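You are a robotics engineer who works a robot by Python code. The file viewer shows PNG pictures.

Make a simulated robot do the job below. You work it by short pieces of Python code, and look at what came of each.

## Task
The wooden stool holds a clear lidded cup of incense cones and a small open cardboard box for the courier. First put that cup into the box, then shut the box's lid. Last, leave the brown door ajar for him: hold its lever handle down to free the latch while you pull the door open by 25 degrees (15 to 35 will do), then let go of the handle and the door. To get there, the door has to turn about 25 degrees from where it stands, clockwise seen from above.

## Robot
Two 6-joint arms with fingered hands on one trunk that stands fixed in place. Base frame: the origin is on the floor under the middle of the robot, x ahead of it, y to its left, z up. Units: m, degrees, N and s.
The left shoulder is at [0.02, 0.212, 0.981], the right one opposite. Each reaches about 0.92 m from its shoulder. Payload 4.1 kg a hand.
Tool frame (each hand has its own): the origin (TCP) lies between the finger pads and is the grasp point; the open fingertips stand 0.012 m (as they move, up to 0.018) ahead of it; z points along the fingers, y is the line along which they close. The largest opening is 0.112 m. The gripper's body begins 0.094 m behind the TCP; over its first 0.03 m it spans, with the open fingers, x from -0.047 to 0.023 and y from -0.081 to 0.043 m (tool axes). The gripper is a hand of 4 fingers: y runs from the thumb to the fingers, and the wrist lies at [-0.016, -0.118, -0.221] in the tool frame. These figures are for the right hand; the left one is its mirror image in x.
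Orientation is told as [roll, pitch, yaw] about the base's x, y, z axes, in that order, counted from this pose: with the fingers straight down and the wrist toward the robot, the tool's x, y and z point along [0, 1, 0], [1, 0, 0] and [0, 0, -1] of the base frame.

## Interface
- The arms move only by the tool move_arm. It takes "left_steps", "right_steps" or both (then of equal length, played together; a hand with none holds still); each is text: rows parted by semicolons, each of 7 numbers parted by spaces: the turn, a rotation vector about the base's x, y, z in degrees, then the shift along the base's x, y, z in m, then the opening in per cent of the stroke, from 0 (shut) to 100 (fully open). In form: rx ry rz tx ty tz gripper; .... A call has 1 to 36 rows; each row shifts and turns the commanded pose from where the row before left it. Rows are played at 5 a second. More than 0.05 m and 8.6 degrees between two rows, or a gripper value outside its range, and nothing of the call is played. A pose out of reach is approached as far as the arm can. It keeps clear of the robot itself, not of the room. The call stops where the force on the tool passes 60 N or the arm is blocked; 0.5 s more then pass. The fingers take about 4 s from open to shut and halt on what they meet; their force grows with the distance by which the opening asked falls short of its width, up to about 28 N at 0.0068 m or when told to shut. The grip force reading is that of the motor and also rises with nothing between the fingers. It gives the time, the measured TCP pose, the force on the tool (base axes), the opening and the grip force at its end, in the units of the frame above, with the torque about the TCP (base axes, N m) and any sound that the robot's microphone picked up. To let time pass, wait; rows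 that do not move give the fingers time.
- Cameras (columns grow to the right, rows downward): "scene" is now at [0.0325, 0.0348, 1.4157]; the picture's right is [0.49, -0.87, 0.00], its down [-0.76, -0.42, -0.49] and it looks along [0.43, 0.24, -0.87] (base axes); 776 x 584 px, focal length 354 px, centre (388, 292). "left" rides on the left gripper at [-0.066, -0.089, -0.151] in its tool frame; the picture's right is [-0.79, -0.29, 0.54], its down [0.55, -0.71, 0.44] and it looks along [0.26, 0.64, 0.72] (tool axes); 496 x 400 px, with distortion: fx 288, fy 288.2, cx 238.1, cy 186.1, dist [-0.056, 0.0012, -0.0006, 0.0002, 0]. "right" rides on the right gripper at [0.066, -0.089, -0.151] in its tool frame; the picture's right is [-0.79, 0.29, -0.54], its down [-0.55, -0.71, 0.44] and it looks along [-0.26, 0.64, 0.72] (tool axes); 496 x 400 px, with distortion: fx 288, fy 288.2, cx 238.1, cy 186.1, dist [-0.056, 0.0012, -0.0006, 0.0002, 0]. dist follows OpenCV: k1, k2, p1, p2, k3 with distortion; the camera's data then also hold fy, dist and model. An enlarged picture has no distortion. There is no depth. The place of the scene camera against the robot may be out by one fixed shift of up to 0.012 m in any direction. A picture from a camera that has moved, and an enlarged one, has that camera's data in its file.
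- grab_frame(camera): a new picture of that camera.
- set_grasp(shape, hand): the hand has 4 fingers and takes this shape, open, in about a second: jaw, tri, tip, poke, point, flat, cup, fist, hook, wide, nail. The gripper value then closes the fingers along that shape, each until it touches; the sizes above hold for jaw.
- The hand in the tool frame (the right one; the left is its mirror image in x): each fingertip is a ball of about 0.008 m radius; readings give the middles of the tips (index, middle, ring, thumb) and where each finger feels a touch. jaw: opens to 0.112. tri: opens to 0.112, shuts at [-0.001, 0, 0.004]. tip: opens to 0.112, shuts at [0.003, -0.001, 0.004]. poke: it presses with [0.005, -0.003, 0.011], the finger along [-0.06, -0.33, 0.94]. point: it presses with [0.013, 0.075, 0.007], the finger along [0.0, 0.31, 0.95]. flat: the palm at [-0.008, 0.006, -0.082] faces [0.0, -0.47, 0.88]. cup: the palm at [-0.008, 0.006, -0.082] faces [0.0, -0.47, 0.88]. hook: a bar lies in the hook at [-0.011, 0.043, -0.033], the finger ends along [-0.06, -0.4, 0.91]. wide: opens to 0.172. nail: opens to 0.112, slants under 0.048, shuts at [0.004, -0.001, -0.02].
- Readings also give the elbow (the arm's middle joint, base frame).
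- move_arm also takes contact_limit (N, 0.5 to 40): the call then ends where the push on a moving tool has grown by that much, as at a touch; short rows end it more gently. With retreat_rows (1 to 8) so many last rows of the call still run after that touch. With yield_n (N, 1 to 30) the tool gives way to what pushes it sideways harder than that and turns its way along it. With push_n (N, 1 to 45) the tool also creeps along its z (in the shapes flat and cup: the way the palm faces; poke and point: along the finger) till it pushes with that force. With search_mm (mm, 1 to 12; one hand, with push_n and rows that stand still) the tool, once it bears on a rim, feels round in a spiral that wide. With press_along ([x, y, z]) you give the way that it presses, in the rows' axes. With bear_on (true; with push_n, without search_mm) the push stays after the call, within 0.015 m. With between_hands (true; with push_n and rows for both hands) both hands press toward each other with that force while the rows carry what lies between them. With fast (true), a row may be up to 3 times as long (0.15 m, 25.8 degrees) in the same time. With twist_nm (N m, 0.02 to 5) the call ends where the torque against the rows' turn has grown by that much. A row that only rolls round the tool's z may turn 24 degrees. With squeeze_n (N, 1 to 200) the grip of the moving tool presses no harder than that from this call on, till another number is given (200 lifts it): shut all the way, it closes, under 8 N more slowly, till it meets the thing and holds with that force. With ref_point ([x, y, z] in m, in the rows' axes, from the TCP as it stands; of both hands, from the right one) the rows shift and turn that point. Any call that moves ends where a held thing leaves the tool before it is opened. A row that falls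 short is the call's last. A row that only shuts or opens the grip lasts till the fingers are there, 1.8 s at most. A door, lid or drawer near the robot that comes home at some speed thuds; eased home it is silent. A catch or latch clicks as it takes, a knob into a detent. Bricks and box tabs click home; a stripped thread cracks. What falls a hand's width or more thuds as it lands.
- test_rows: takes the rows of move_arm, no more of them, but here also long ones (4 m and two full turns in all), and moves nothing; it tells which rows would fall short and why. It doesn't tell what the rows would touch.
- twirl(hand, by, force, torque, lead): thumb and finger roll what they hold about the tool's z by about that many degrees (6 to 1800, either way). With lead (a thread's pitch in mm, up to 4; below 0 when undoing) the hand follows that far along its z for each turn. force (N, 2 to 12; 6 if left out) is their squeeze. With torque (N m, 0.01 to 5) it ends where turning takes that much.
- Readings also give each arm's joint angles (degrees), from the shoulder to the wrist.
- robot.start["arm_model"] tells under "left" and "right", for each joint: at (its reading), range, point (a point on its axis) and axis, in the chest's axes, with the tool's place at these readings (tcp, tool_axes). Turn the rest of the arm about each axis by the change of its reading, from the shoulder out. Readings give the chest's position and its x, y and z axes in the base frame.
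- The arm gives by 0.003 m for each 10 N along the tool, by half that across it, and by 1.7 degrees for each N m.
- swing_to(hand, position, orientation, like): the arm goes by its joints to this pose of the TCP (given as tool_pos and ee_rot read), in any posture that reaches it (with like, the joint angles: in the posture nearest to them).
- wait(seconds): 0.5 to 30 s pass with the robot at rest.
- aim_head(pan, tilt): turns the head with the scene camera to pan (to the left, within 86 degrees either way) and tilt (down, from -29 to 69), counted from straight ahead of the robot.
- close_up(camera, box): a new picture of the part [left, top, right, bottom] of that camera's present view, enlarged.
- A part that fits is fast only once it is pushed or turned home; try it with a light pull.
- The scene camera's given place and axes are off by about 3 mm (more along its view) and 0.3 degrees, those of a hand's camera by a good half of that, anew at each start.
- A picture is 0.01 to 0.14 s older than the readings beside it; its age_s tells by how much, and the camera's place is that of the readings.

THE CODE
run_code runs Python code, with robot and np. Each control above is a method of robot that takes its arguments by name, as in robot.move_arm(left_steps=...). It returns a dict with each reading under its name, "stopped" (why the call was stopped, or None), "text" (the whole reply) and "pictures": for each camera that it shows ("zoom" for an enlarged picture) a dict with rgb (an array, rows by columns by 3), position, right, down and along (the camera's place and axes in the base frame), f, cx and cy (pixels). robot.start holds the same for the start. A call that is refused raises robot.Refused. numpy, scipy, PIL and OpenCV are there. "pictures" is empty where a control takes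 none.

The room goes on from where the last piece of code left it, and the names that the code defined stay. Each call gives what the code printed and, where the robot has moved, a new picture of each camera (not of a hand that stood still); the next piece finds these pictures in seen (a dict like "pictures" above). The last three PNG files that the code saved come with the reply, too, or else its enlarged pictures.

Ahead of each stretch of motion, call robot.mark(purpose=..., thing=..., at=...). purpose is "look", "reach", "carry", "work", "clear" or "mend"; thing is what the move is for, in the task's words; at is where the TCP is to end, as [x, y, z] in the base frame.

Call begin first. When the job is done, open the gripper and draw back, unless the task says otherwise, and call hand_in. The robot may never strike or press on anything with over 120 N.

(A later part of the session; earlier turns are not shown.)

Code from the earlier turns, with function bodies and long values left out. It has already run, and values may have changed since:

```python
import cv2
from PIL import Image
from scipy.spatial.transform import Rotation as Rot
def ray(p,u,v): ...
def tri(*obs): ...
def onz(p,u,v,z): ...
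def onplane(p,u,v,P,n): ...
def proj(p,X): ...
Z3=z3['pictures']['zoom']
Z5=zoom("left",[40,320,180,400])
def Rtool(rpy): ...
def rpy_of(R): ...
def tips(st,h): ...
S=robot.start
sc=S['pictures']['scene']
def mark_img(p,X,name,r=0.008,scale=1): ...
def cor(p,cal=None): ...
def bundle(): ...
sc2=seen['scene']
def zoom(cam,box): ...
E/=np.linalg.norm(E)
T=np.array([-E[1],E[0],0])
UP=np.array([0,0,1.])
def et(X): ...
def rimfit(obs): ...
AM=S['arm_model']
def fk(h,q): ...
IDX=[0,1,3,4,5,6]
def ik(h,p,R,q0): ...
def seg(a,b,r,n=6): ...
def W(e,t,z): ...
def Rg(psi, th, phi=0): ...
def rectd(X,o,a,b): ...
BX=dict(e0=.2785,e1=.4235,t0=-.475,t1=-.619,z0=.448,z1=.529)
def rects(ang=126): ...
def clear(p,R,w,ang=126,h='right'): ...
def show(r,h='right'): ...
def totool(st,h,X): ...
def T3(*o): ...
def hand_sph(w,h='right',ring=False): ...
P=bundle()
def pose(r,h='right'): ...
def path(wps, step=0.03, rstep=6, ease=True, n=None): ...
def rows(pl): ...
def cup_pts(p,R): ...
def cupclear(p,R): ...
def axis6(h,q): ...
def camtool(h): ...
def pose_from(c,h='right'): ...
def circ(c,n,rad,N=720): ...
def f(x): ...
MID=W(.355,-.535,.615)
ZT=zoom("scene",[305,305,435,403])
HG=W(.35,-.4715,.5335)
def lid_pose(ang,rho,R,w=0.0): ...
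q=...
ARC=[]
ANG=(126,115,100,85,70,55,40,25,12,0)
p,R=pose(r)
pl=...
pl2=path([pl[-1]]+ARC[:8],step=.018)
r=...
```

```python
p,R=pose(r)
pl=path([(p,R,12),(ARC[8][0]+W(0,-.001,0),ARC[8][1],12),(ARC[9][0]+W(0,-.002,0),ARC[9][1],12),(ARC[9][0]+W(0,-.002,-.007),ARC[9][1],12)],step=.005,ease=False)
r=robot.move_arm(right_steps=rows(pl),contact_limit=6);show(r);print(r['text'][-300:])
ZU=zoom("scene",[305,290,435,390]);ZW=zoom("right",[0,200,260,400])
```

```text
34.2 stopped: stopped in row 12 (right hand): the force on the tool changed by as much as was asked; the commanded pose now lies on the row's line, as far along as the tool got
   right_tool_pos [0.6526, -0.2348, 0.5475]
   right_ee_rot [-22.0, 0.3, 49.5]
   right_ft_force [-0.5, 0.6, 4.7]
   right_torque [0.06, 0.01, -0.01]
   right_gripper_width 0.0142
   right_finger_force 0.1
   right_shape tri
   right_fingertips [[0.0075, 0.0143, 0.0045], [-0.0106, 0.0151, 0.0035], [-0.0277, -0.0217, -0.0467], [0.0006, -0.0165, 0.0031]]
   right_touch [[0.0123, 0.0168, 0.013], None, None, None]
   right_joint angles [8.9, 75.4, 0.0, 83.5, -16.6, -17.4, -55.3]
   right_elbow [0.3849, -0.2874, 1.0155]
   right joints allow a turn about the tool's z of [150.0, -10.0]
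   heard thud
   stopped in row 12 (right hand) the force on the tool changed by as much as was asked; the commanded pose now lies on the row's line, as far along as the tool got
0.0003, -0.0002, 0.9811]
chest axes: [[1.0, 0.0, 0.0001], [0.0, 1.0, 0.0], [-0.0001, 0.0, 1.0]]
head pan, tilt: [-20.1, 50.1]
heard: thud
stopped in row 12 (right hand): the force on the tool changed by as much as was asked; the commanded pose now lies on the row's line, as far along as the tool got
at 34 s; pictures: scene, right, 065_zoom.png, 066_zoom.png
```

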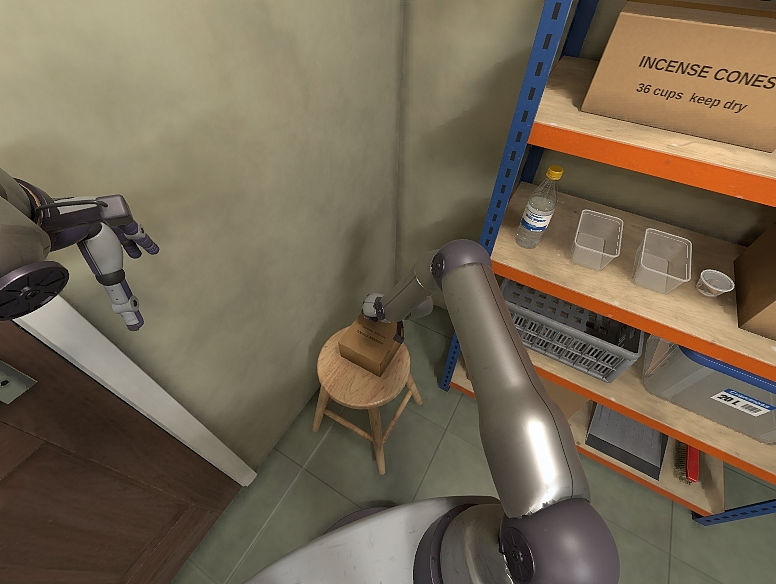

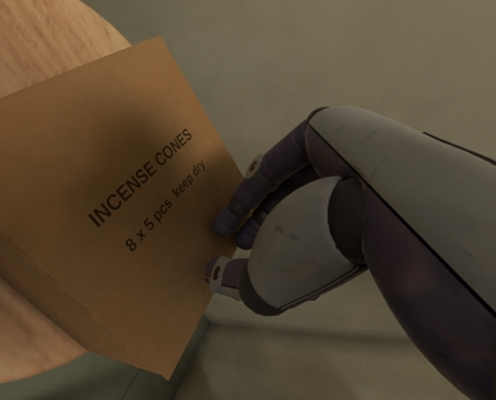

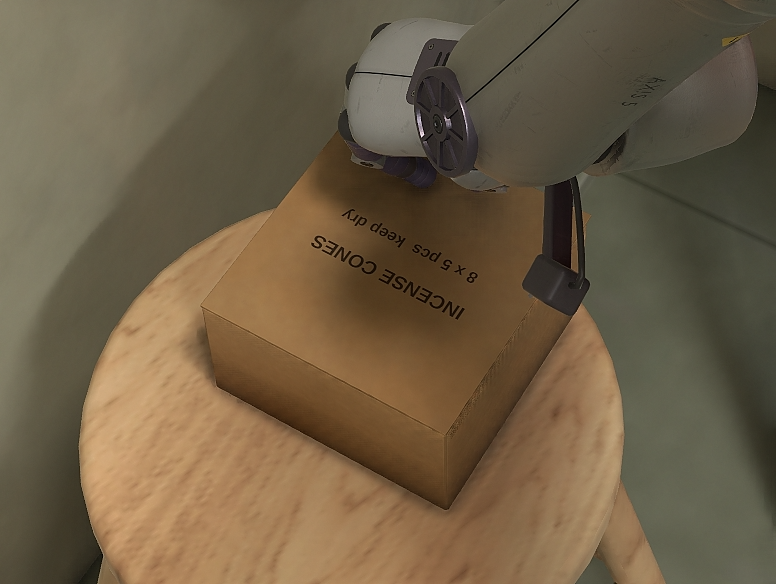

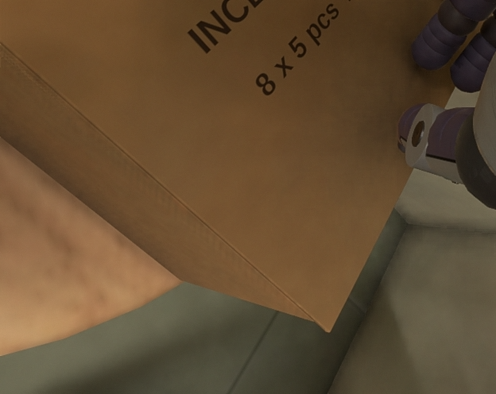

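```python
p,R=pose(r)
OUT=W(.335,-.555,.66)
robot.mark(purpose="clear",thing="box's lid",at=[float(x) for x in OUT])
pl=path([(p,R,12),(p+W(0,.002,.025),R,12),(OUT,R,12)],step=.028)
r=robot.move_arm(right_steps=rows(pl));show(r)
ZU=zoom("scene",[305,290,435,390]);ZW=zoom("right",[0,140,260,400]);ZV=zoom("left",[396,120,496,230])
```

```text
35.7 stopped: None
   right_tool_pos [0.6124, -0.215, 0.6583]
   right_ee_rot [-22.1, 0.3, 49.5]
   right_ft_force [0.2, 0.3, -0.5]
   right_torque [0.01, 0.0, -0.02]
   right_gripper_width 0.0139
   right_finger_force 0.1
   right_shape tri
   right_fingertips [[0.0073, 0.0149, 0.0047], [-0.0106, 0.0151, 0.0035], [-0.0277, -0.0217, -0.0467], [0.0006, -0.0165, 0.0031]]
   right_joint angles [2.3, 58.4, 0.0, 101.8, -2.4, -18.3, -63.8]
   right_elbow [0.3563, -0.285, 1.1287]
   right joints allow a turn about the tool's z of [260.0, -10.0]
at 36 s; pictures: scene, right, 069_zoom.png, 070_zoom.png, 071_zoom.png
```

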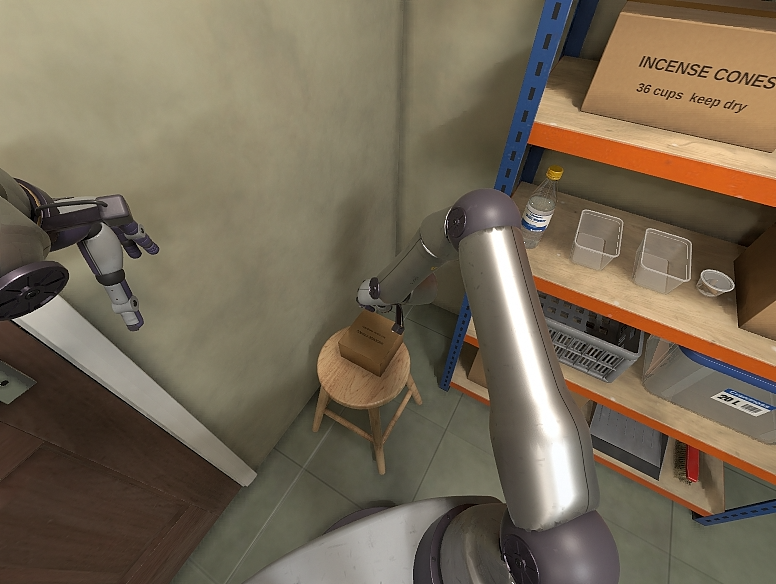

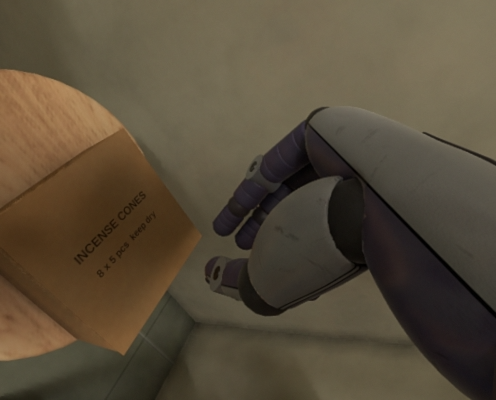

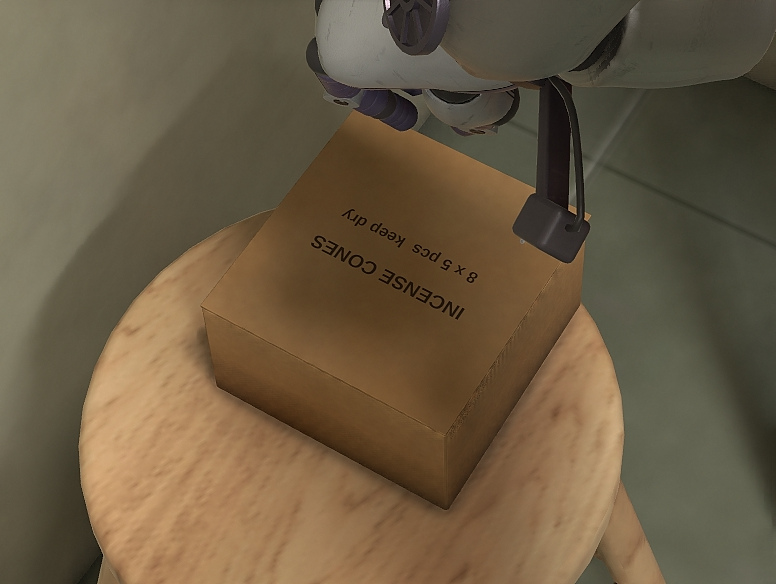

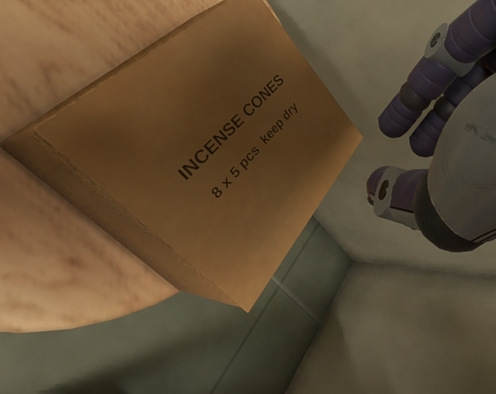

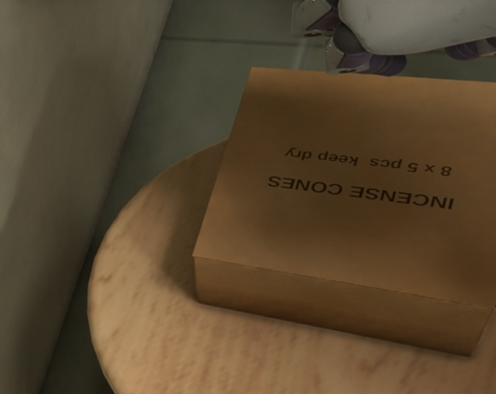

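```python
robot.mark(purpose="look",thing="brown door",at=list(r['right_tool_pos']))
r=robot.aim_head(pan=68,tilt=42)
```

```text
at 38 s; pictures: scene
```

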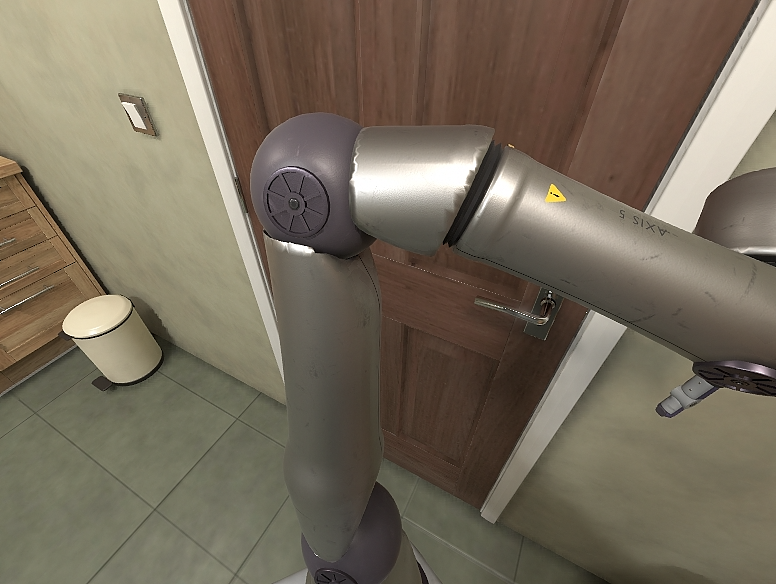

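```python
sc3=seen['scene'];sc3['cam']='scene';c=cor(sc3)
for nm,uv in {'hinge':(241,196),'edge L top':(187,0),'edge R top':(762,0),'edge R':(588,312),'switch':(137,115)}.items(): print(nm,et(onplane(c,*uv,.600*E,E)))
for nm,uv in {'bin':(133,372),'pedal':(100,385),'cabinet':(0,398),'cab2':(75,347),'wall':(230,375),'frame':(495,523),'door bottom R':(482,510),'door bottom':(390,460)}.items(): X=onz(c,*uv,0);print(nm,X,et(X))
ZX=zoom("scene",[460,265,600,365]);ZY=zoom("scene",[200,160,300,235]);ZZ=zoom("left",[40,320,180,400])
```

```text
hinge [0.6    0.7528 1.0423]
edge L top [0.6    0.7475 1.4127]
edge R top [ 0.6    -0.0445  1.4358]
edge R [ 0.6    -0.0426  1.0244]
switch [0.6    1.0486 1.185 ]
bin [-0.7382  1.4921  0.    ] [0.3858 1.6194 0.    ]
pedal [-0.8722  1.4668  0.    ] [0.2666 1.6856 0.    ]
cabinet [-1.2765  1.5544  0.    ] [0.0116 2.0114 0.    ]
cab2 [-1.0317  1.7753  0.    ] [0.3411 2.0248 0.    ]
wall [-0.3048  1.3008  0.    ] [0.5969 1.1953 0.    ]
frame [0.5227 0.297  0.    ] [ 0.5918 -0.1056  0.    ]
door bottom R [0.5028 0.3494 0.    ] [ 0.61   -0.0526  0.    ]
door bottom [0.2596 0.6398 0.    ] [0.6085 0.3262 0.    ]
at 38 s; pictures: 075_zoom.png, 076_zoom.png, 077_zoom.png
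```

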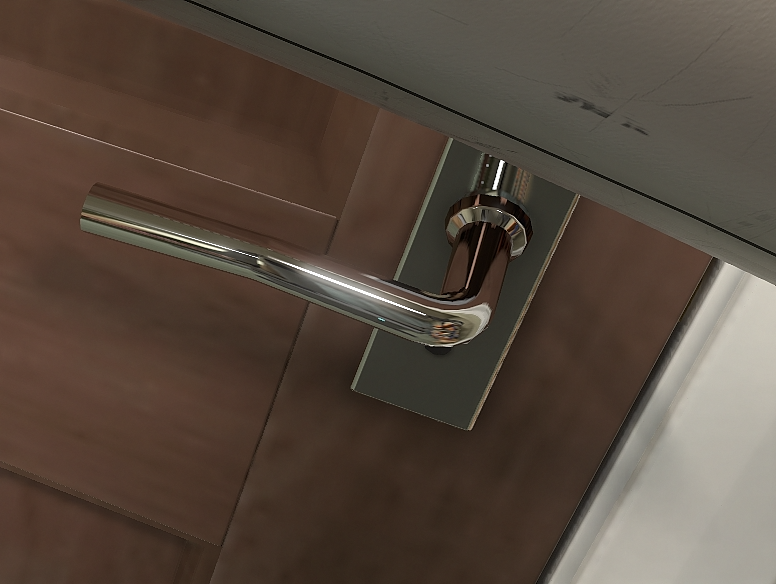

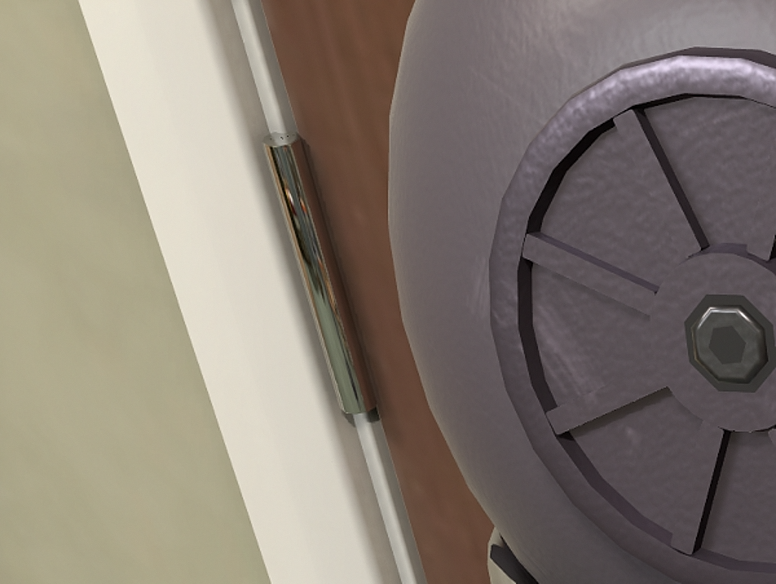

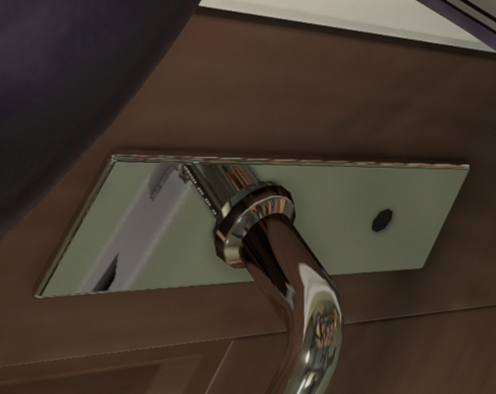

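```python
for nm,o in {'br':((Z3,507,452),(Z5,469,167),(ZX,470,430)),'bl':((Z3,408,465),(Z5,423,268),(ZX,351,389)),
  'rose':((Z3,421,272),(Z5,260,233),(ZX,487,232)),'elbow':((Z3,427,362),(Z5,315,335),(ZX,462,318)),'end':((Z3,88,405),(ZX,85,207))}.items():
    X,e=T3(*o);print(nm,et(X),e)
for z in (1.02,1.025,1.03):
    print(z,[et(onz(cor(p_),u,v,z))[:2].round(4) for p_,u,v in ((Z3,88,405),(Z3,245,379),(Z3,390,367),(ZX,85,207),(ZX,265,258),(ZX,410,311))])
for p_,u,v in ((Z3,420,262),(Z5,254,222),(ZX,489,224)): print(et(onplane(cor(p_),u,v,.594*E,E)))
c=cor(Z3);X=onz(c,320,372,1.025);print('dia',50/c['f']*((X-c['position'])@c['along']))
```

```text
br [0.5946 0.002  0.9333] [0.0015 0.0005 0.0014]
bl [0.5947 0.0419 0.9325] [0.0011 0.0002 0.001 ]
rose [0.5888 0.0223 1.0225] [0.0014 0.0004 0.0012]
elbow [0.5423 0.0236 1.0246] [0.0028 0.0007 0.0023]
end [0.5276 0.1349 1.0326] [0. 0.]
1.02 [array([0.5431, 0.1391]), array([0.5471, 0.0871]), array([0.5448, 0.0385]), array([0.5417, 0.1371]), array([0.5463, 0.0803]), array([0.5446, 0.0356])]
1.025 [array([0.537 , 0.1374]), array([0.5408, 0.0861]), array([0.5386, 0.038 ]), array([0.5361, 0.1362]), array([0.5406, 0.08  ]), array([0.5389, 0.0359])]
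1.03 [array([0.5308, 0.1357]), array([0.5346, 0.0851]), array([0.5324, 0.0376]), array([0.5305, 0.1353]), array([0.5349, 0.0798]), array([0.5333, 0.0362])]
[0.594  0.0236 1.0227]
[0.594  0.0217 1.0222]
[0.594  0.0211 1.022 ]
dia 0.016771259531974603
at 38 s; pictures: none, as the robot has not moved
```

```python
Zb=zoom("left",[416,330,496,400])
Image.fromarray(Zb['rgb']).save('a.png')
Image.fromarray(sc2['rgb'][470:584,230:560]).resize((990,342),Image.LANCZOS).save('b.png')
Image.fromarray(sc['rgb'][350:584,190:620]).resize((1075,585),Image.LANCZOS).save('c.png')
lp=cor(S['pictures']['left'])
for z in (0,.03,.1,.2,.3):
    print(z,[ (X:=onz(lp,u,v,z))[:2].round(3).tolist()+[round(np.hypot(*X[:2]),3)] for u,v in ((452,399),(466,376),(495,365))],[ (X:=onz(cor(sc2),u,v,z))[:2].round(3).tolist()+[round(np.hypot(*X[:2]),3)] for u,v in ((326,528),(350,511),(385,506))])
```

```text
0 [[0.221, 0.145, np.float64(0.264)], [0.26, 0.072, np.float64(0.27)], [0.256, -0.019, np.float64(0.257)]] [[0.267, 0.098, np.float64(0.284)], [0.287, 0.007, np.float64(0.287)], [0.259, -0.112, np.float64(0.283)]]
0.03 [[0.223, 0.144, np.float64(0.266)], [0.262, 0.072, np.float64(0.272)], [0.258, -0.016, np.float64(0.258)]] [[0.262, 0.095, np.float64(0.279)], [0.282, 0.007, np.float64(0.282)], [0.255, -0.111, np.float64(0.278)]]
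0.1 [[0.23, 0.141, np.float64(0.27)], [0.267, 0.073, np.float64(0.277)], [0.263, -0.01, np.float64(0.263)]] [[0.252, 0.089, np.float64(0.267)], [0.27, 0.005, np.float64(0.27)], [0.245, -0.106, np.float64(0.267)]]
0.2 [[0.24, 0.137, np.float64(0.276)], [0.273, 0.075, np.float64(0.283)], [0.269, -0.001, np.float64(0.269)]] [[0.237, 0.08, np.float64(0.25)], [0.254, 0.002, np.float64(0.254)], [0.23, -0.101, np.float64(0.251)]]
0.3 [[0.249, 0.133, np.float64(0.283)], [0.28, 0.077, np.float64(0.29)], [0.276, 0.008, np.float64(0.276)]] [[0.222, 0.071, np.float64(0.233)], [0.237, -0.0, np.float64(0.237)], [0.216, -0.095, np.float64(0.236)]]
at 38 s; pictures: a.png, b.png, c.png
```

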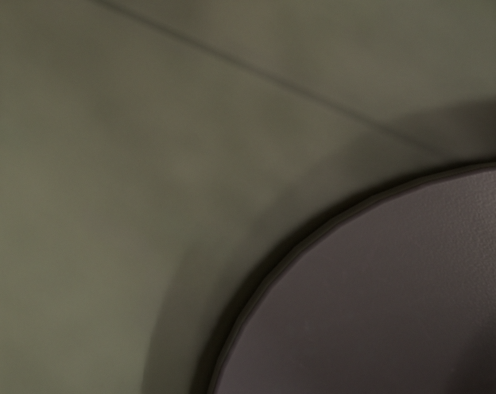

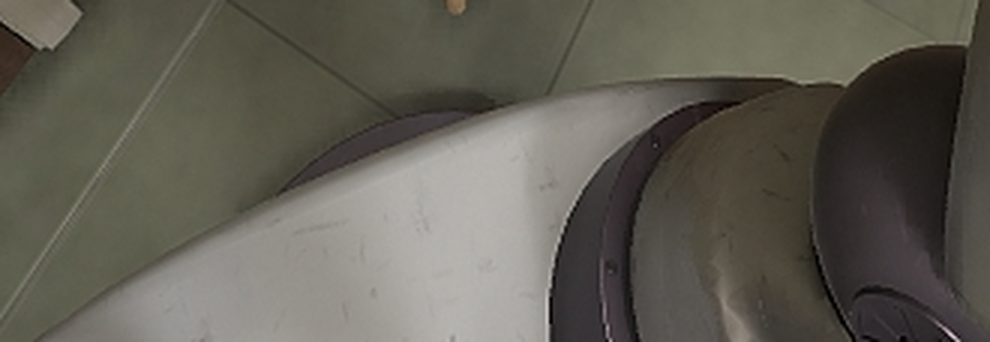

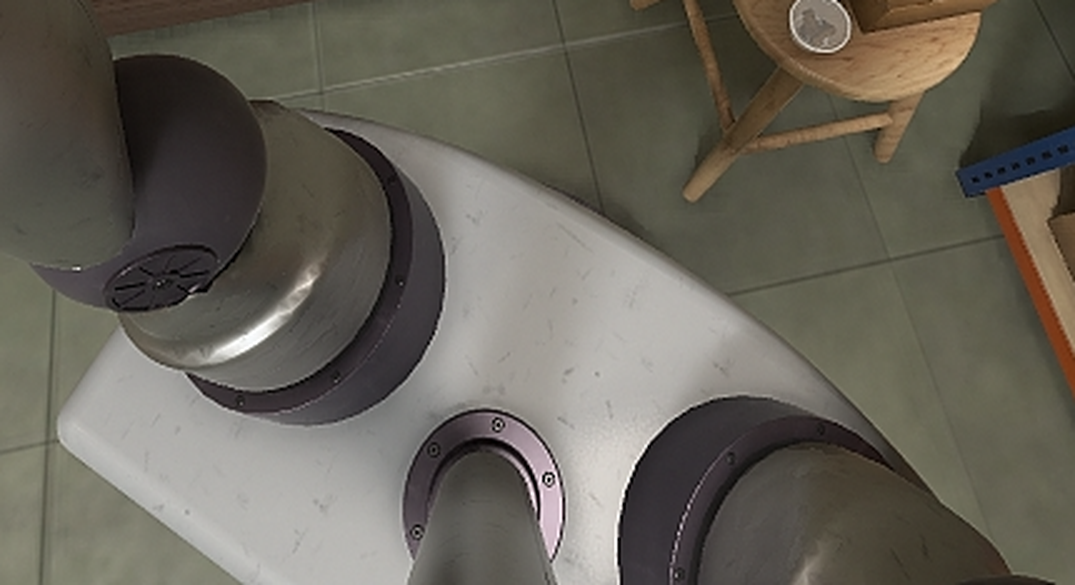

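```python
for z in (.02,.05): print([ (X:=onz(cor(Zb),u,v,z))[:2].round(3).tolist()+[float(round(np.hypot(*X[:2]),3))] for u,v in ((210,392),(240,318),(300,250),(380,195),(495,160))])
HINGE=W(.597,.75,0);SP=W(.601,.023,1.022);GR=.07
def rot(ax,a): return Rot.from_rotvec(np.array(ax)*np.radians(a)).as_matrix()
def Rh(beta,gam,flip=0):
    # beta: fingers pitched down from level; gam: turn about the closing axis
    R=Rg(0,0,90-beta);R=rot(R[:,1],gam)@R
    return rot(R[:,2],180)@R if flip else R
def state(p0,Rs,lev,door):
    A=rot(E,-lev);B=rot(UP,-door);p=SP+A@(p0-SP);return HINGE+B@(p-HINGE),B@A@Rs
def arm_sph(h,q):
    p,R,pts=fk(h,q);a=axis6(h,q)
    return np.array(seg(pts[0],pts[1],.075,3)[:2]+[np.r_[pts[1],.065]]),np.array(seg(pts[2],pts[3],.054,6)+seg(pts[4],pts[5],.048,6)+seg(pts[5]-.04*a,pts[5]+.04*a,.048,2))
def door_d(X,door):
    B=rot(UP,-door);return rectd(X,HINGE+B@W(.004,0,0),B@W(0,-.795,0),2*UP)
def sd(A,B): return (np.linalg.norm(A[:,None,:3]-B[None,:,:3],axis=2)-A[:,None,3]-B[None,:,3]).min()
HEAD=np.array([[0.0,0,1.43,.11]]+seg((0,0,.85),(0,0,1.35),.035))
SH={h:arm_sph(h,S[h+'_joint angles'])[0] for h in ('left','right')}
def handw(h,p,R,w=.02,ring=False):
    s=hand_sph(w,h,ring);return np.c_[p+s[:,:3]@R.T,s[:,3]]
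STATES=[(0,0),(20,0),(40,0),(40,7),(40,14),(40,21),(20,21),(0,21)]
def evalg(h,beta,gam,flip,seeds,verbose=False):
    Rs=Rh(beta,gam,flip);p0=W(.543,.023+GR,1.022)+.006*Rs[:,2];out=[]
    for q in seeds:
        m=dict(door=9,sh=9,head=9,lim=999,q6=999);ok=True;qs=[]
        for lev,dr in STATES:
            p,R=state(p0,Rs,lev,dr);qn,er=ik(h,p,R,q)
            if er>1e-3 or (qs and np.abs(qn-q).max()>70): ok=False;break
            q=qn;qs.append(q);A=arm_sph(h,q)[1];H=handw(h,p,R)
            m['door']=min(m['door'],(door_d(A[:,:3],dr)-A[:,3]).min())
            m['sh']=min(m['sh'],sd(np.r_[A[6:],H],SH['left']),sd(np.r_[A[8:],H],SH['right']));m['head']=min(m['head'],sd(np.r_[A,H],HEAD))
            rg=np.array(AM[h]['range'])[IDX];m['lim']=min(m['lim'],np.minimum(q[IDX]-rg[:,0],rg[:,1]-q[IDX]).min());m['q6']=min(m['q6'],abs(q[5]))
        if ok and not any(np.abs(qs[0]-o[1][0]).max()<2 for o in out): out.append(({k:round(float(v),3) for k,v in m.items()},qs))
    return out
import time;t0=time.time()
print(et(Rh(50,20)[:,2]))
sr=[[-50,50,0,80,0,40,0],[-50,50,0,80,90,-40,-60],[-50,50,0,80,-90,40,60],[-50,50,0,80,-90,-40,60]]
for beta in (10,30,50,70,90):
  for gam in (-30,-15,0,15,30):
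    for m,qs in evalg('right',beta,gam,0,sr): print(beta,gam,m,qs[0].round(0),qs[5].round(0))
print(time.time()-t0)
```

```text
[[0.215, 0.163, 0.27], [0.241, 0.123, 0.271], [0.261, 0.07, 0.27], [0.272, 0.012, 0.272], [0.268, -0.053, 0.274]]
[[0.218, 0.161, 0.271], [0.244, 0.122, 0.273], [0.263, 0.07, 0.272], [0.273, 0.014, 0.274], [0.27, -0.049, 0.275]]
[ 0.604   0.342  -0.7198]
10 -15 {'door': 0.226, 'sh': -0.092, 'head': -0.044, 'lim': 3.442, 'q6': 88.731} [-79.  78.   0.  77.  43. -89. -40.] [-107.   76.    0.   98.   70. -107.  -73.]
10 0 {'door': 0.227, 'sh': -0.09, 'head': -0.077, 'lim': 9.255, 'q6': 85.984} [-75.  74.   0.  89.  29. -88. -24.] [-107.   69.    0.  110.   66.  -97.  -61.]
10 15 {'door': 0.212, 'sh': -0.098, 'head': -0.059, 'lim': 11.305, 'q6': 75.885} [-69.  72.   0.  97.  12. -89. -12.] [-105.   62.    0.  120.   57.  -89.  -49.]
10 30 {'door': 0.186, 'sh': -0.076, 'head': -0.056, 'lim': 8.265, 'q6': 65.613} [-62.  71.   0. 100.  -7. -90.  -1.] [-101.   56.    0.  130.   44.  -83.  -37.]
30 -30 {'door': 0.228, 'sh': -0.074, 'head': -0.043, 'lim': 5.669, 'q6': 83.545} [ -76.   73.    0.   88. -122.   84.  129.] [-104.   78.    0.  103.  -90.  109.  105.]
30 -30 {'door': 0.232, 'sh': -0.052, 'head': -0.053, 'lim': 6.553, 'q6': 75.427} [-82.  75.   0.  62.  67. -75. -73.] [-105.   80.    0.   75.   82. -108. -102.]
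30 -15 {'door': 0.249, 'sh': -0.073, 'head': -0.069, 'lim': 17.738, 'q6': 67.265} [-79.  68.   0.  77.  57. -67. -54.] [-106.   71.    0.   86.   85.  -96.  -90.]
30 -15 {'door': 0.248, 'sh': -0.081, 'head': -0.07, 'lim': 12.251, 'q6': 77.025} [ -70.   66.    0.   99. -137.   77.  144.] [-105.   69.    0.  114.  -93.   98.  115.]
30 0 {'door': 0.251, 'sh': -0.096, 'head': -0.067, 'lim': 23.521, 'q6': 62.319} [-76.  63.   0.  89.  42. -62. -33.] [-105.   63.    0.   97.   83.  -85.  -78.]
30 0 {'door': 0.252, 'sh': -0.096, 'head': -0.044, 'lim': 2.418, 'q6': 71.543} [ -64.   62.    0.  104. -155.   72.  159.] [-103.   61.    0.  124. -101.   88.  126.]
30 15 {'door': 0.236, 'sh': -0.065, 'head': -0.064, 'lim': 24.504, 'q6': 52.026} [-71.  61.   0.  98.  22. -62. -13.] [-104.   55.    0.  107.   78.  -73.  -66.]
30 30 {'door': 0.207, 'sh': -0.057, 'head': -0.048, 'lim': 26.297, 'q6': 42.829} [-65.  61.   0. 103.   1. -66.   6.] [-101.   49.    0.  117.   67.  -63.  -51.]
50 -30 {'door': 0.211, 'sh': -0.024, 'head': -0.05, 'lim': 11.719, 'q6': 66.309} [ -77.   67.    0.   83. -106.   66.  108.] [-104.   77.    0.   89.  -77.  103.   86.]
50 -30 {'door': 0.215, 'sh': -0.01, 'head': -0.064, 'lim': 8.636, 'q6': 63.535} [ -79.   70.    0.   54.   88.  -64. -101.] [-102.   80.    0.   60.   94. -106. -121.]
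50 -15 {'door': 0.225, 'sh': -0.041, 'head': -0.085, 'lim': 23.79, 'q6': 54.796} [ -72.   60.    0.   94. -119.   55.  125.] [-105.   68.    0.   99.  -77.   91.   96.]
50 -15 {'door': 0.226, 'sh': -0.032, 'head': -0.079, 'lim': 19.875, 'q6': 49.621} [-76.  62.   0.  67.  84. -50. -85.] [-102.   71.    0.   71.  100.  -95. -109.]
50 0 {'door': 0.23, 'sh': -0.055, 'head': -0.057, 'lim': 27.993, 'q6': 36.538} [-73.  57.   0.  77.  71. -37. -66.] [-101.   62.    0.   82.  101.  -83.  -98.]
50 0 {'door': 0.23, 'sh': -0.051, 'head': -0.051, 'lim': 25.275, 'q6': 44.717} [ -65.   55.    0.  100. -138.   45.  145.] [-104.   59.    0.  109.  -80.   79.  107.]
50 15 {'door': 0.222, 'sh': -0.041, 'head': -0.059, 'lim': 29.408, 'q6': 29.204} [-70.  54.   0.  86.  44. -29. -32.] [-99.  53.   0.  92. 100. -69. -87.]
50 15 {'door': 0.226, 'sh': -0.025, 'head': -0.047, 'lim': 0.0, 'q6': 36.948} [ -58.   53.    0.  100. -164.   37.  170.] [-101.   51.    0.  119.  -89.   67.  120.]
50 30 {'door': 0.202, 'sh': -0.014, 'head': -0.043, 'lim': 30.086, 'q6': 17.795} [-65.  54.   0.  96.   8. -35.   9.] [-97.  46.   0. 102.  94. -56. -73.]
70 -30 {'door': 0.165, 'sh': 0.007, 'head': -0.054, 'lim': 8.666, 'q6': 60.459} [-78.  70.   0.  64. -76.  60.  72.] [-102.   81.    0.   68.  -64.  106.   66.]
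70 -30 {'door': 0.169, 'sh': 0.028, 'head': -0.081, 'lim': 2.334, 'q6': 66.66} [ -75.   74.    0.   32.  115.  -67. -138.] [ -98.   84.    0.   38.  103. -113. -142.]
70 -15 {'door': 0.172, 'sh': 0.035, 'head': -0.074, 'lim': 20.303, 'q6': 45.23} [-75.  61.   0.  77. -79.  45.  84.] [-102.   72.    0.   78.  -60.   95.   77.]
70 -15 {'door': 0.172, 'sh': 0.045, 'head': -0.08, 'lim': 12.76, 'q6': 51.284} [ -70.   65.    0.   48.  121.  -51. -129.] [ -97.   74.    0.   51.  112. -102. -127.]
70 0 {'door': 0.173, 'sh': 0.026, 'head': -0.061, 'lim': 27.57, 'q6': 29.343} [-69.  56.   0.  87. -89.  29. 100.] [-101.   62.    0.   89.  -59.   82.   87.]
70 0 {'door': 0.173, 'sh': 0.032, 'head': -0.077, 'lim': 25.6, 'q6': 34.745} [ -65.   58.    0.   60.  127.  -35. -125.] [ -95.   65.    0.   64.  118.  -89. -115.]
70 15 {'door': 0.168, 'sh': 0.027, 'head': -0.058, 'lim': 24.452, 'q6': 13.933} [ -61.   52.    0.   92. -119.   14.  132.] [-100.   54.    0.  101.  -62.   67.   99.]
70 15 {'door': 0.169, 'sh': 0.027, 'head': -0.063, 'lim': 25.013, 'q6': 16.907} [ -59.   55.    0.   70.  139.  -17. -129.] [ -93.   56.    0.   77.  120.  -75. -104.]
90 15 {'door': 0.096, 'sh': 0.062, 'head': -0.054, 'lim': 26.979, 'q6': 39.805} [-68.  63.   0.  54. -18.  43.  40.] [-96.  59.   0.  79. -41.  79.  83.]
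90 30 {'door': 0.096, 'sh': 0.058, 'head': -0.062, 'lim': 19.337, 'q6': 24.191} [-63.  60.   0.  61.  -0.  32.  32.] [-94.  50.   0.  94. -42.  62.  95.]
7.786606550216675
at 38 s; pictures: none, as the robot has not moved
```

```python
HEAD=np.array([[-.03,0,1.50,.11]]+seg((-.03,0,.85),(-.03,0,1.40),.025,14))
rng=np.random.default_rng(0)
def seeds(h,n):
    rg=np.array(AM[h]['range']);return [rg[:,0]+(rg[:,1]-rg[:,0])*(.1+.8*rng.random(7)) for _ in range(n)]
t0=time.time();RES=[]
for flip in (0,1):
 for beta in (30,50,70,90,110):
  for gam in (-20,0,20,40,60):
    for m,qs in evalg('right',beta,gam,flip,sr+seeds('right',2)):
        RES.append(('right',beta,gam,flip,m,qs))
        if min(m['door'],m['sh'],m['head'])>-.02: print(flip,beta,gam,m,qs[0].round(0),qs[5].round(0))
print(time.time()-t0)
```

```text
14.420323848724365
at 38 s; pictures: none, as the robot has not moved
```

```python
t0=time.time()
for flip in (0,1):
 for beta in (-90,-50,0,50,70,90,110):
  for gam in (-60,-30,0,30,60):
    for m,qs in evalg('left',beta,gam,flip,seeds('left',5)):
        RES.append(('left',beta,gam,flip,m,qs))
        if min(m['door'],m['sh'],m['head'])>-.02: print(flip,beta,gam,m,qs[0].round(0),qs[5].round(0))
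print(time.time()-t0)
```

```text
0 70 -60 {'door': 0.076, 'sh': 0.06, 'head': 0.172, 'lim': 4.677, 'q6': 65.674} [ 66.   1.   0. 129.  96.  66. -93.] [  98.   39.    0.  142.   54.   99. -115.]
0 90 -60 {'door': 0.067, 'sh': 0.062, 'head': 0.156, 'lim': 8.316, 'q6': 51.4} [ 58.  -4.   0. 121.  78.  51. -57.] [ 93.  29.   0. 139.  52.  94. -91.]
0 110 -60 {'door': 0.041, 'sh': 0.062, 'head': 0.146, 'lim': 12.59, 'q6': 48.32} [ 49.  -3.   0. 113.  55.  48. -18.] [ 86.  22.   0. 134.  48.  91. -68.]
0 110 -30 {'door': 0.024, 'sh': 0.062, 'head': 0.121, 'lim': 14.08, 'q6': 40.136} [ 24.  -7.   0. 114.   2.  40.  24.] [ 78.   1.   0. 133.  43.  82. -65.]
0 110 60 {'door': 0.048, 'sh': 0.057, 'head': 0.103, 'lim': 2.503, 'q6': 50.032} [  -3.   20.    0.   97.  108.  -92. -148.] [  -1.  -37.    0.  144.  136.  -56. -165.]
1 0 -60 {'door': 0.069, 'sh': 0.034, 'head': 0.144, 'lim': 5.722, 'q6': 45.452} [ 48.  -8.   0. 123.  56.  45.  69.] [ 92.  22.   0. 141.  40.  87.  16.]
13.757805824279785
at 38 s; pictures: none, as the robot has not moved
```

```python
GR=.082
t0=time.time();RES=[]
sl=[[50,0,0,120,60,50,-40],[0,0,0,110,0,45,20],[0,20,0,100,108,-90,-140],[48,-8,0,123,56,45,69],[50,0,0,120,-120,-50,100],[0,0,0,110,-90,-50,20],[80,30,0,130,-90,-60,60],[80,30,0,130,-90,-60,-90]]
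for flip,betas in ((0,range(20,121,10)),(1,range(-60,61,15))):
 for beta in betas:
  for gam in (-50,-40,-30,-20,0,20,40):
    Rs=Rh(beta,gam,flip);H=handw('left',W(.543,.023+GR,1.022)+.004*Rs[:,2],Rs,.02,True);hd=(door_d(H[:,:3],0)-H[:,3]).min()
    if hd<-.004: continue
    for m,qs in evalg('left',beta,gam,flip,sl):
        RES.append(('left',beta,gam,flip,m,qs))
        if min(m['door'],m['sh'],m['head'])>-.03: print(flip,beta,gam,round(hd,3),m,qs[0].round(0),qs[5].round(0),qs[-1].round(0))
print(time.time()-t0)
```

```text
0 50 -50 0.009 {'door': 0.081, 'sh': 0.047, 'head': 0.182, 'lim': 0.547, 'q6': 77.187} [  72.    3.    0.  136.  106.   77. -125.] [ 103.   46.    0.  145.   55.  102. -140.] [ 109.    4.    0.  139.   56.  105. -133.]
0 60 -50 0.004 {'door': 0.095, 'sh': 0.059, 'head': 0.172, 'lim': 2.317, 'q6': 66.127} [  69.   -2.    0.  133.  102.   66. -110.] [ 103.   38.    0.  143.   55.   99. -127.] [ 108.   -3.    0.  137.   56.  102. -120.]
0 70 -50 0.001 {'door': 0.094, 'sh': 0.064, 'head': 0.162, 'lim': 4.783, 'q6': 55.632} [ 64.  -6.   0. 129.  94.  56. -93.] [ 101.   32.    0.  141.   55.   96. -114.] [ 105.   -8.    0.  136.   55.   98. -107.]
0 70 -40 0.005 {'door': 0.105, 'sh': 0.061, 'head': 0.151, 'lim': 2.416, 'q6': 41.91} [ 58. -11.   0. 130.  94.  42. -93.] [ 104.   24.    0.  143.   55.   93. -115.] [ 109.  -15.    0.  137.   55.   96. -110.]
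0 70 -30 0.008 {'door': 0.101, 'sh': 0.057, 'head': 0.134, 'lim': 0.112, 'q6': 25.589} [ 49. -16.   0. 131.  95.  26. -95.] [ 107.   16.    0.  145.   56.   90. -116.] [ 114.  -23.    0.  139.   56.   95. -114.]
0 80 -50 -0.0 {'door': 0.085, 'sh': 0.066, 'head': 0.153, 'lim': 7.898, 'q6': 46.921} [ 58.  -8.   0. 124.  83.  47. -72.] [  98.   26.    0.  139.   54.   94. -102.] [100. -13.   0. 133.  52.  93. -94.]
0 80 -40 0.001 {'door': 0.094, 'sh': 0.066, 'head': 0.131, 'lim': 6.599, 'q6': 31.702} [ 49. -12.   0. 124.  74.  32. -64.] [ 100.   18.    0.  140.   54.   91. -102.] [102. -21.   0. 134.  53.  90. -95.]
0 80 -30 0.003 {'door': 0.101, 'sh': 0.066, 'head': 0.095, 'lim': 5.289, 'q6': 9.69} [ 30. -16.   0. 129.  40.  10. -29.] [ 101.   10.    0.  141.   54.   88. -103.] [103. -28.   0. 136.  53.  86. -97.]
0 90 -50 -0.003 {'door': 0.074, 'sh': 0.065, 'head': 0.145, 'lim': 10.364, 'q6': 41.634} [ 52.  -8.   0. 119.  67.  42. -49.] [ 94.  22.   0. 137.  52.  92. -90.] [ 94. -17.   0. 131.  49.  88. -79.]
0 90 -40 -0.003 {'door': 0.081, 'sh': 0.065, 'head': 0.104, 'lim': 9.99, 'q6': 28.215} [ 40. -12.   0. 121.  49.  28. -31.] [ 95.  14.   0. 137.  51.  89. -90.] [ 91. -24.   0. 132.  48.  83. -78.]
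0 90 -30 -0.003 {'door': 0.087, 'sh': 0.065, 'head': 0.063, 'lim': 9.342, 'q6': 15.437} [ 25. -15.   0. 128.   5.  15.  12.] [ 94.   6.   0. 138.  51.  85. -90.] [ 85. -32.   0. 133.  46.  75. -75.]
1 0 -50 0.036 {'door': 0.09, 'sh': 0.031, 'head': 0.143, 'lim': 3.713, 'q6': 36.975} [ 47. -12.   0. 128.  61.  37.  71.] [ 99.  21.   0. 143.  42.  85.  19.] [101. -18.   0. 138.  40.  85.  28.]
1 15 -50 0.041 {'door': 0.071, 'sh': 0.03, 'head': 0.103, 'lim': 7.762, 'q6': 41.663} [ 39. -12.   0. 122.  37.  42. 107.] [ 92.  15.   0. 139.  37.  86.  38.] [ 86. -24.   0. 134.  32.  82.  54.]
1 15 -40 0.04 {'door': 0.092, 'sh': 0.018, 'head': 0.079, 'lim': 4.401, 'q6': 26.928} [ 28. -16.   0. 130.  24.  27. 131.] [ 96.   9.   0. 143.  39.  84.  43.] [ 93. -30.   0. 138.  35.  81.  56.]
1 30 -50 0.029 {'door': 0.043, 'sh': 0.035, 'head': 0.097, 'lim': 11.946, 'q6': 54.721} [ 36.  -8.   0. 114.  27.  55. 127.] [ 83.  11.   0. 135.  32.  89.  56.] [ 68. -27.   0. 131.  24.  82.  83.]
1 30 -40 0.036 {'door': 0.064, 'sh': 0.026, 'head': 0.068, 'lim': 9.229, 'q6': 44.364} [ 27. -12.   0. 120.  15.  44. 148.] [ 86.   5.   0. 138.  34.  86.  62.] [ 67. -34.   0. 134.  24.  77.  92.]
1 45 -50 0.001 {'door': -0.005, 'sh': 0.042, 'head': 0.123, 'lim': 16.031, 'q6': 69.848} [ 35.  -2.   0. 104.  23.  70. 140.] [ 74.  11.   0. 131.  28.  92.  72.] [ 54. -24.   0. 128.  17.  86. 107.]
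1 45 -40 0.021 {'door': 0.012, 'sh': 0.036, 'head': 0.114, 'lim': 13.89, 'q6': 62.401} [ 28.  -5.   0. 108.  14.  62. 156.] [ 76.   4.   0. 133.  29.  89.  79.] [ 46. -32.   0. 131.  14.  80. 122.]
35.14194703102112
at 38 s; pictures: none, as the robot has not moved
```

```python
GR=.072
STATES=[(0,0),(15,0),(30,0),(45,0),(45,7),(45,14),(45,21),(30,21),(15,21),(0,21)]
for beta in (10,15,20,25,30):
  for gam in (-50,-45,-40,-35,-30):
    for m,qs in evalg('left',beta,gam,1,[[33,-14,0,126,30,34,120]]): print(beta,gam,m,qs[0].round(0),qs[6].round(0),qs[-1].round(0))
c=cor(sc);X=np.array([.02,.212,.981]);print(proj(c,X),c['f']/((X-c['position'])@c['along']))
c=cor(sc3);im=np.ascontiguousarray(sc3['rgb']).copy()
for c,im,nm in ((cor(sc3),im,'a.png'),(cor(sc),np.ascontiguousarray(sc['rgb']).copy(),'b.png')):
    for x in np.r_[arm_sph('left',S['left_joint angles'])]:
        u,v=proj(c,x[:3])[0];cv2.circle(im,(int(u),int(v)),int(c['f']*x[3]/((x[:3]-c['position'])@c['along'])),(0,255,0),1)
    Image.fromarray(im).save(nm)
```

```text
10 -50 {'door': 0.075, 'sh': 0.021, 'head': 0.104, 'lim': 4.203, 'q6': 36.476} [ 38. -12.   0. 125.  43.  36.  99.] [ 93.  20.   0. 143.  39.  86.  30.] [ 90. -24.   0. 137.  35.  83.  46.]
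10 -45 {'door': 0.085, 'sh': 0.015, 'head': 0.095, 'lim': 2.424, 'q6': 28.838} [ 33. -14.   0. 128.  39.  29. 108.] [ 96.  18.   0. 145.  40.  84.  33.] [ 94. -27.   0. 139.  37.  82.  46.]
10 -40 {'door': 0.093, 'sh': 0.008, 'head': 0.088, 'lim': 0.672, 'q6': 19.949} [ 27. -16.   0. 133.  30.  20. 124.] [ 99.  15.   0. 146.  41.  83.  35.] [ 99. -29.   0. 140.  39.  82.  46.]
15 -50 {'door': 0.066, 'sh': 0.021, 'head': 0.093, 'lim': 5.649, 'q6': 39.625} [ 36. -12.   0. 123.  36.  40. 109.] [ 91.  18.   0. 141.  38.  86.  37.] [ 85. -26.   0. 136.  33.  82.  56.]
15 -45 {'door': 0.078, 'sh': 0.015, 'head': 0.081, 'lim': 3.986, 'q6': 32.423} [ 31. -14.   0. 126.  31.  32. 120.] [ 93.  16.   0. 143.  39.  85.  39.] [ 88. -29.   0. 137.  34.  81.  56.]
15 -40 {'door': 0.088, 'sh': 0.009, 'head': 0.07, 'lim': 2.357, 'q6': 24.666} [ 25. -16.   0. 131.  21.  25. 136.] [ 96.  13.   0. 145.  39.  84.  42.] [ 91. -31.   0. 139.  36.  80.  57.]
15 -35 {'door': 0.096, 'sh': 0.003, 'head': 0.062, 'lim': 0.779, 'q6': 16.943} [ 18. -18.   0. 137.   1.  17. 162.] [ 98.  10.   0. 146.  40.  83.  45.] [ 95. -34.   0. 141.  37.  80.  58.]
20 -50 {'door': 0.057, 'sh': 0.023, 'head': 0.088, 'lim': 7.112, 'q6': 43.679} [ 35. -11.   0. 120.  32.  44. 117.] [ 88.  17.   0. 140.  36.  87.  43.] [ 78. -27.   0. 135.  30.  81.  66.]
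20 -45 {'door': 0.069, 'sh': 0.017, 'head': 0.072, 'lim': 5.565, 'q6': 37.132} [ 30. -13.   0. 124.  26.  37. 128.] [ 90.  14.   0. 141.  37.  86.  45.] [ 80. -30.   0. 136.  31.  80.  67.]
20 -40 {'door': 0.079, 'sh': 0.011, 'head': 0.058, 'lim': 4.055, 'q6': 30.52} [ 25. -15.   0. 128.  17.  31. 143.] [ 93.  11.   0. 143.  38.  85.  48.] [ 82. -33.   0. 138.  32.  78.  70.]
20 -35 {'door': 0.089, 'sh': 0.005, 'head': 0.045, 'lim': 2.597, 'q6': 24.533} [ 19. -17.   0. 133.   2.  25. 163.] [ 95.   8.   0. 144.  39.  84.  51.] [ 84. -37.   0. 139.  33.  77.  72.]
25 -50 {'door': 0.049, 'sh': 0.024, 'head': 0.087, 'lim': 8.58, 'q6': 48.281} [ 34.  -9.   0. 117.  28.  48. 124.] [ 85.  15.   0. 138.  35.  88.  48.] [ 72. -28.   0. 134.  27.  81.  76.]
25 -45 {'door': 0.06, 'sh': 0.019, 'head': 0.071, 'lim': 7.147, 'q6': 42.401} [ 30. -12.   0. 121.  23.  42. 134.] [ 87.  12.   0. 140.  36.  87.  51.] [ 73. -31.   0. 135.  27.  79.  79.]
25 -40 {'door': 0.071, 'sh': 0.014, 'head': 0.057, 'lim': 5.751, 'q6': 36.716} [ 24. -14.   0. 124.  15.  37. 147.] [ 89.   9.   0. 141.  36.  86.  54.] [ 72. -35.   0. 137.  28.  77.  83.]
25 -35 {'door': 0.08, 'sh': 0.008, 'head': 0.046, 'lim': 4.407, 'q6': 31.791} [ 19. -15.   0. 129.   4.  32. 164.] [ 91.   6.   0. 143.  37.  84.  58.] [ 71. -39.   0. 138.  28.  74.  88.]
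30 -50 {'door': 0.04, 'sh': 0.027, 'head': 0.092, 'lim': 10.042, 'q6': 53.198} [ 34.  -8.   0. 114.  26.  53. 129.] [ 83.  15.   0. 137.  33.  89.  54.] [ 66. -28.   0. 133.  24.  81.  85.]
30 -45 {'door': 0.052, 'sh': 0.023, 'head': 0.078, 'lim': 8.721, 'q6': 47.924} [ 29. -10.   0. 117.  21.  48. 139.] [ 84.  11.   0. 138.  34.  88.  57.] [ 65. -32.   0. 134.  24.  79.  90.]
30 -40 {'door': 0.062, 'sh': 0.018, 'head': 0.068, 'lim': 7.435, 'q6': 42.973} [ 25. -12.   0. 121.  14.  43. 151.] [ 86.   8.   0. 140.  35.  86.  60.] [ 63. -36.   0. 136.  24.  76.  96.]
30 -35 {'door': 0.072, 'sh': 0.013, 'head': 0.07, 'lim': 6.197, 'q6': 38.773} [ 20. -13.   0. 124.   5.  39. 165.] [ 87.   5.   0. 141.  36.  85.  64.] [ 58. -40.   0. 138.  22.  72. 105.]
[[247.2658 417.8609]] 844.6580532991001
at 38 s; pictures: a.png, b.png
```

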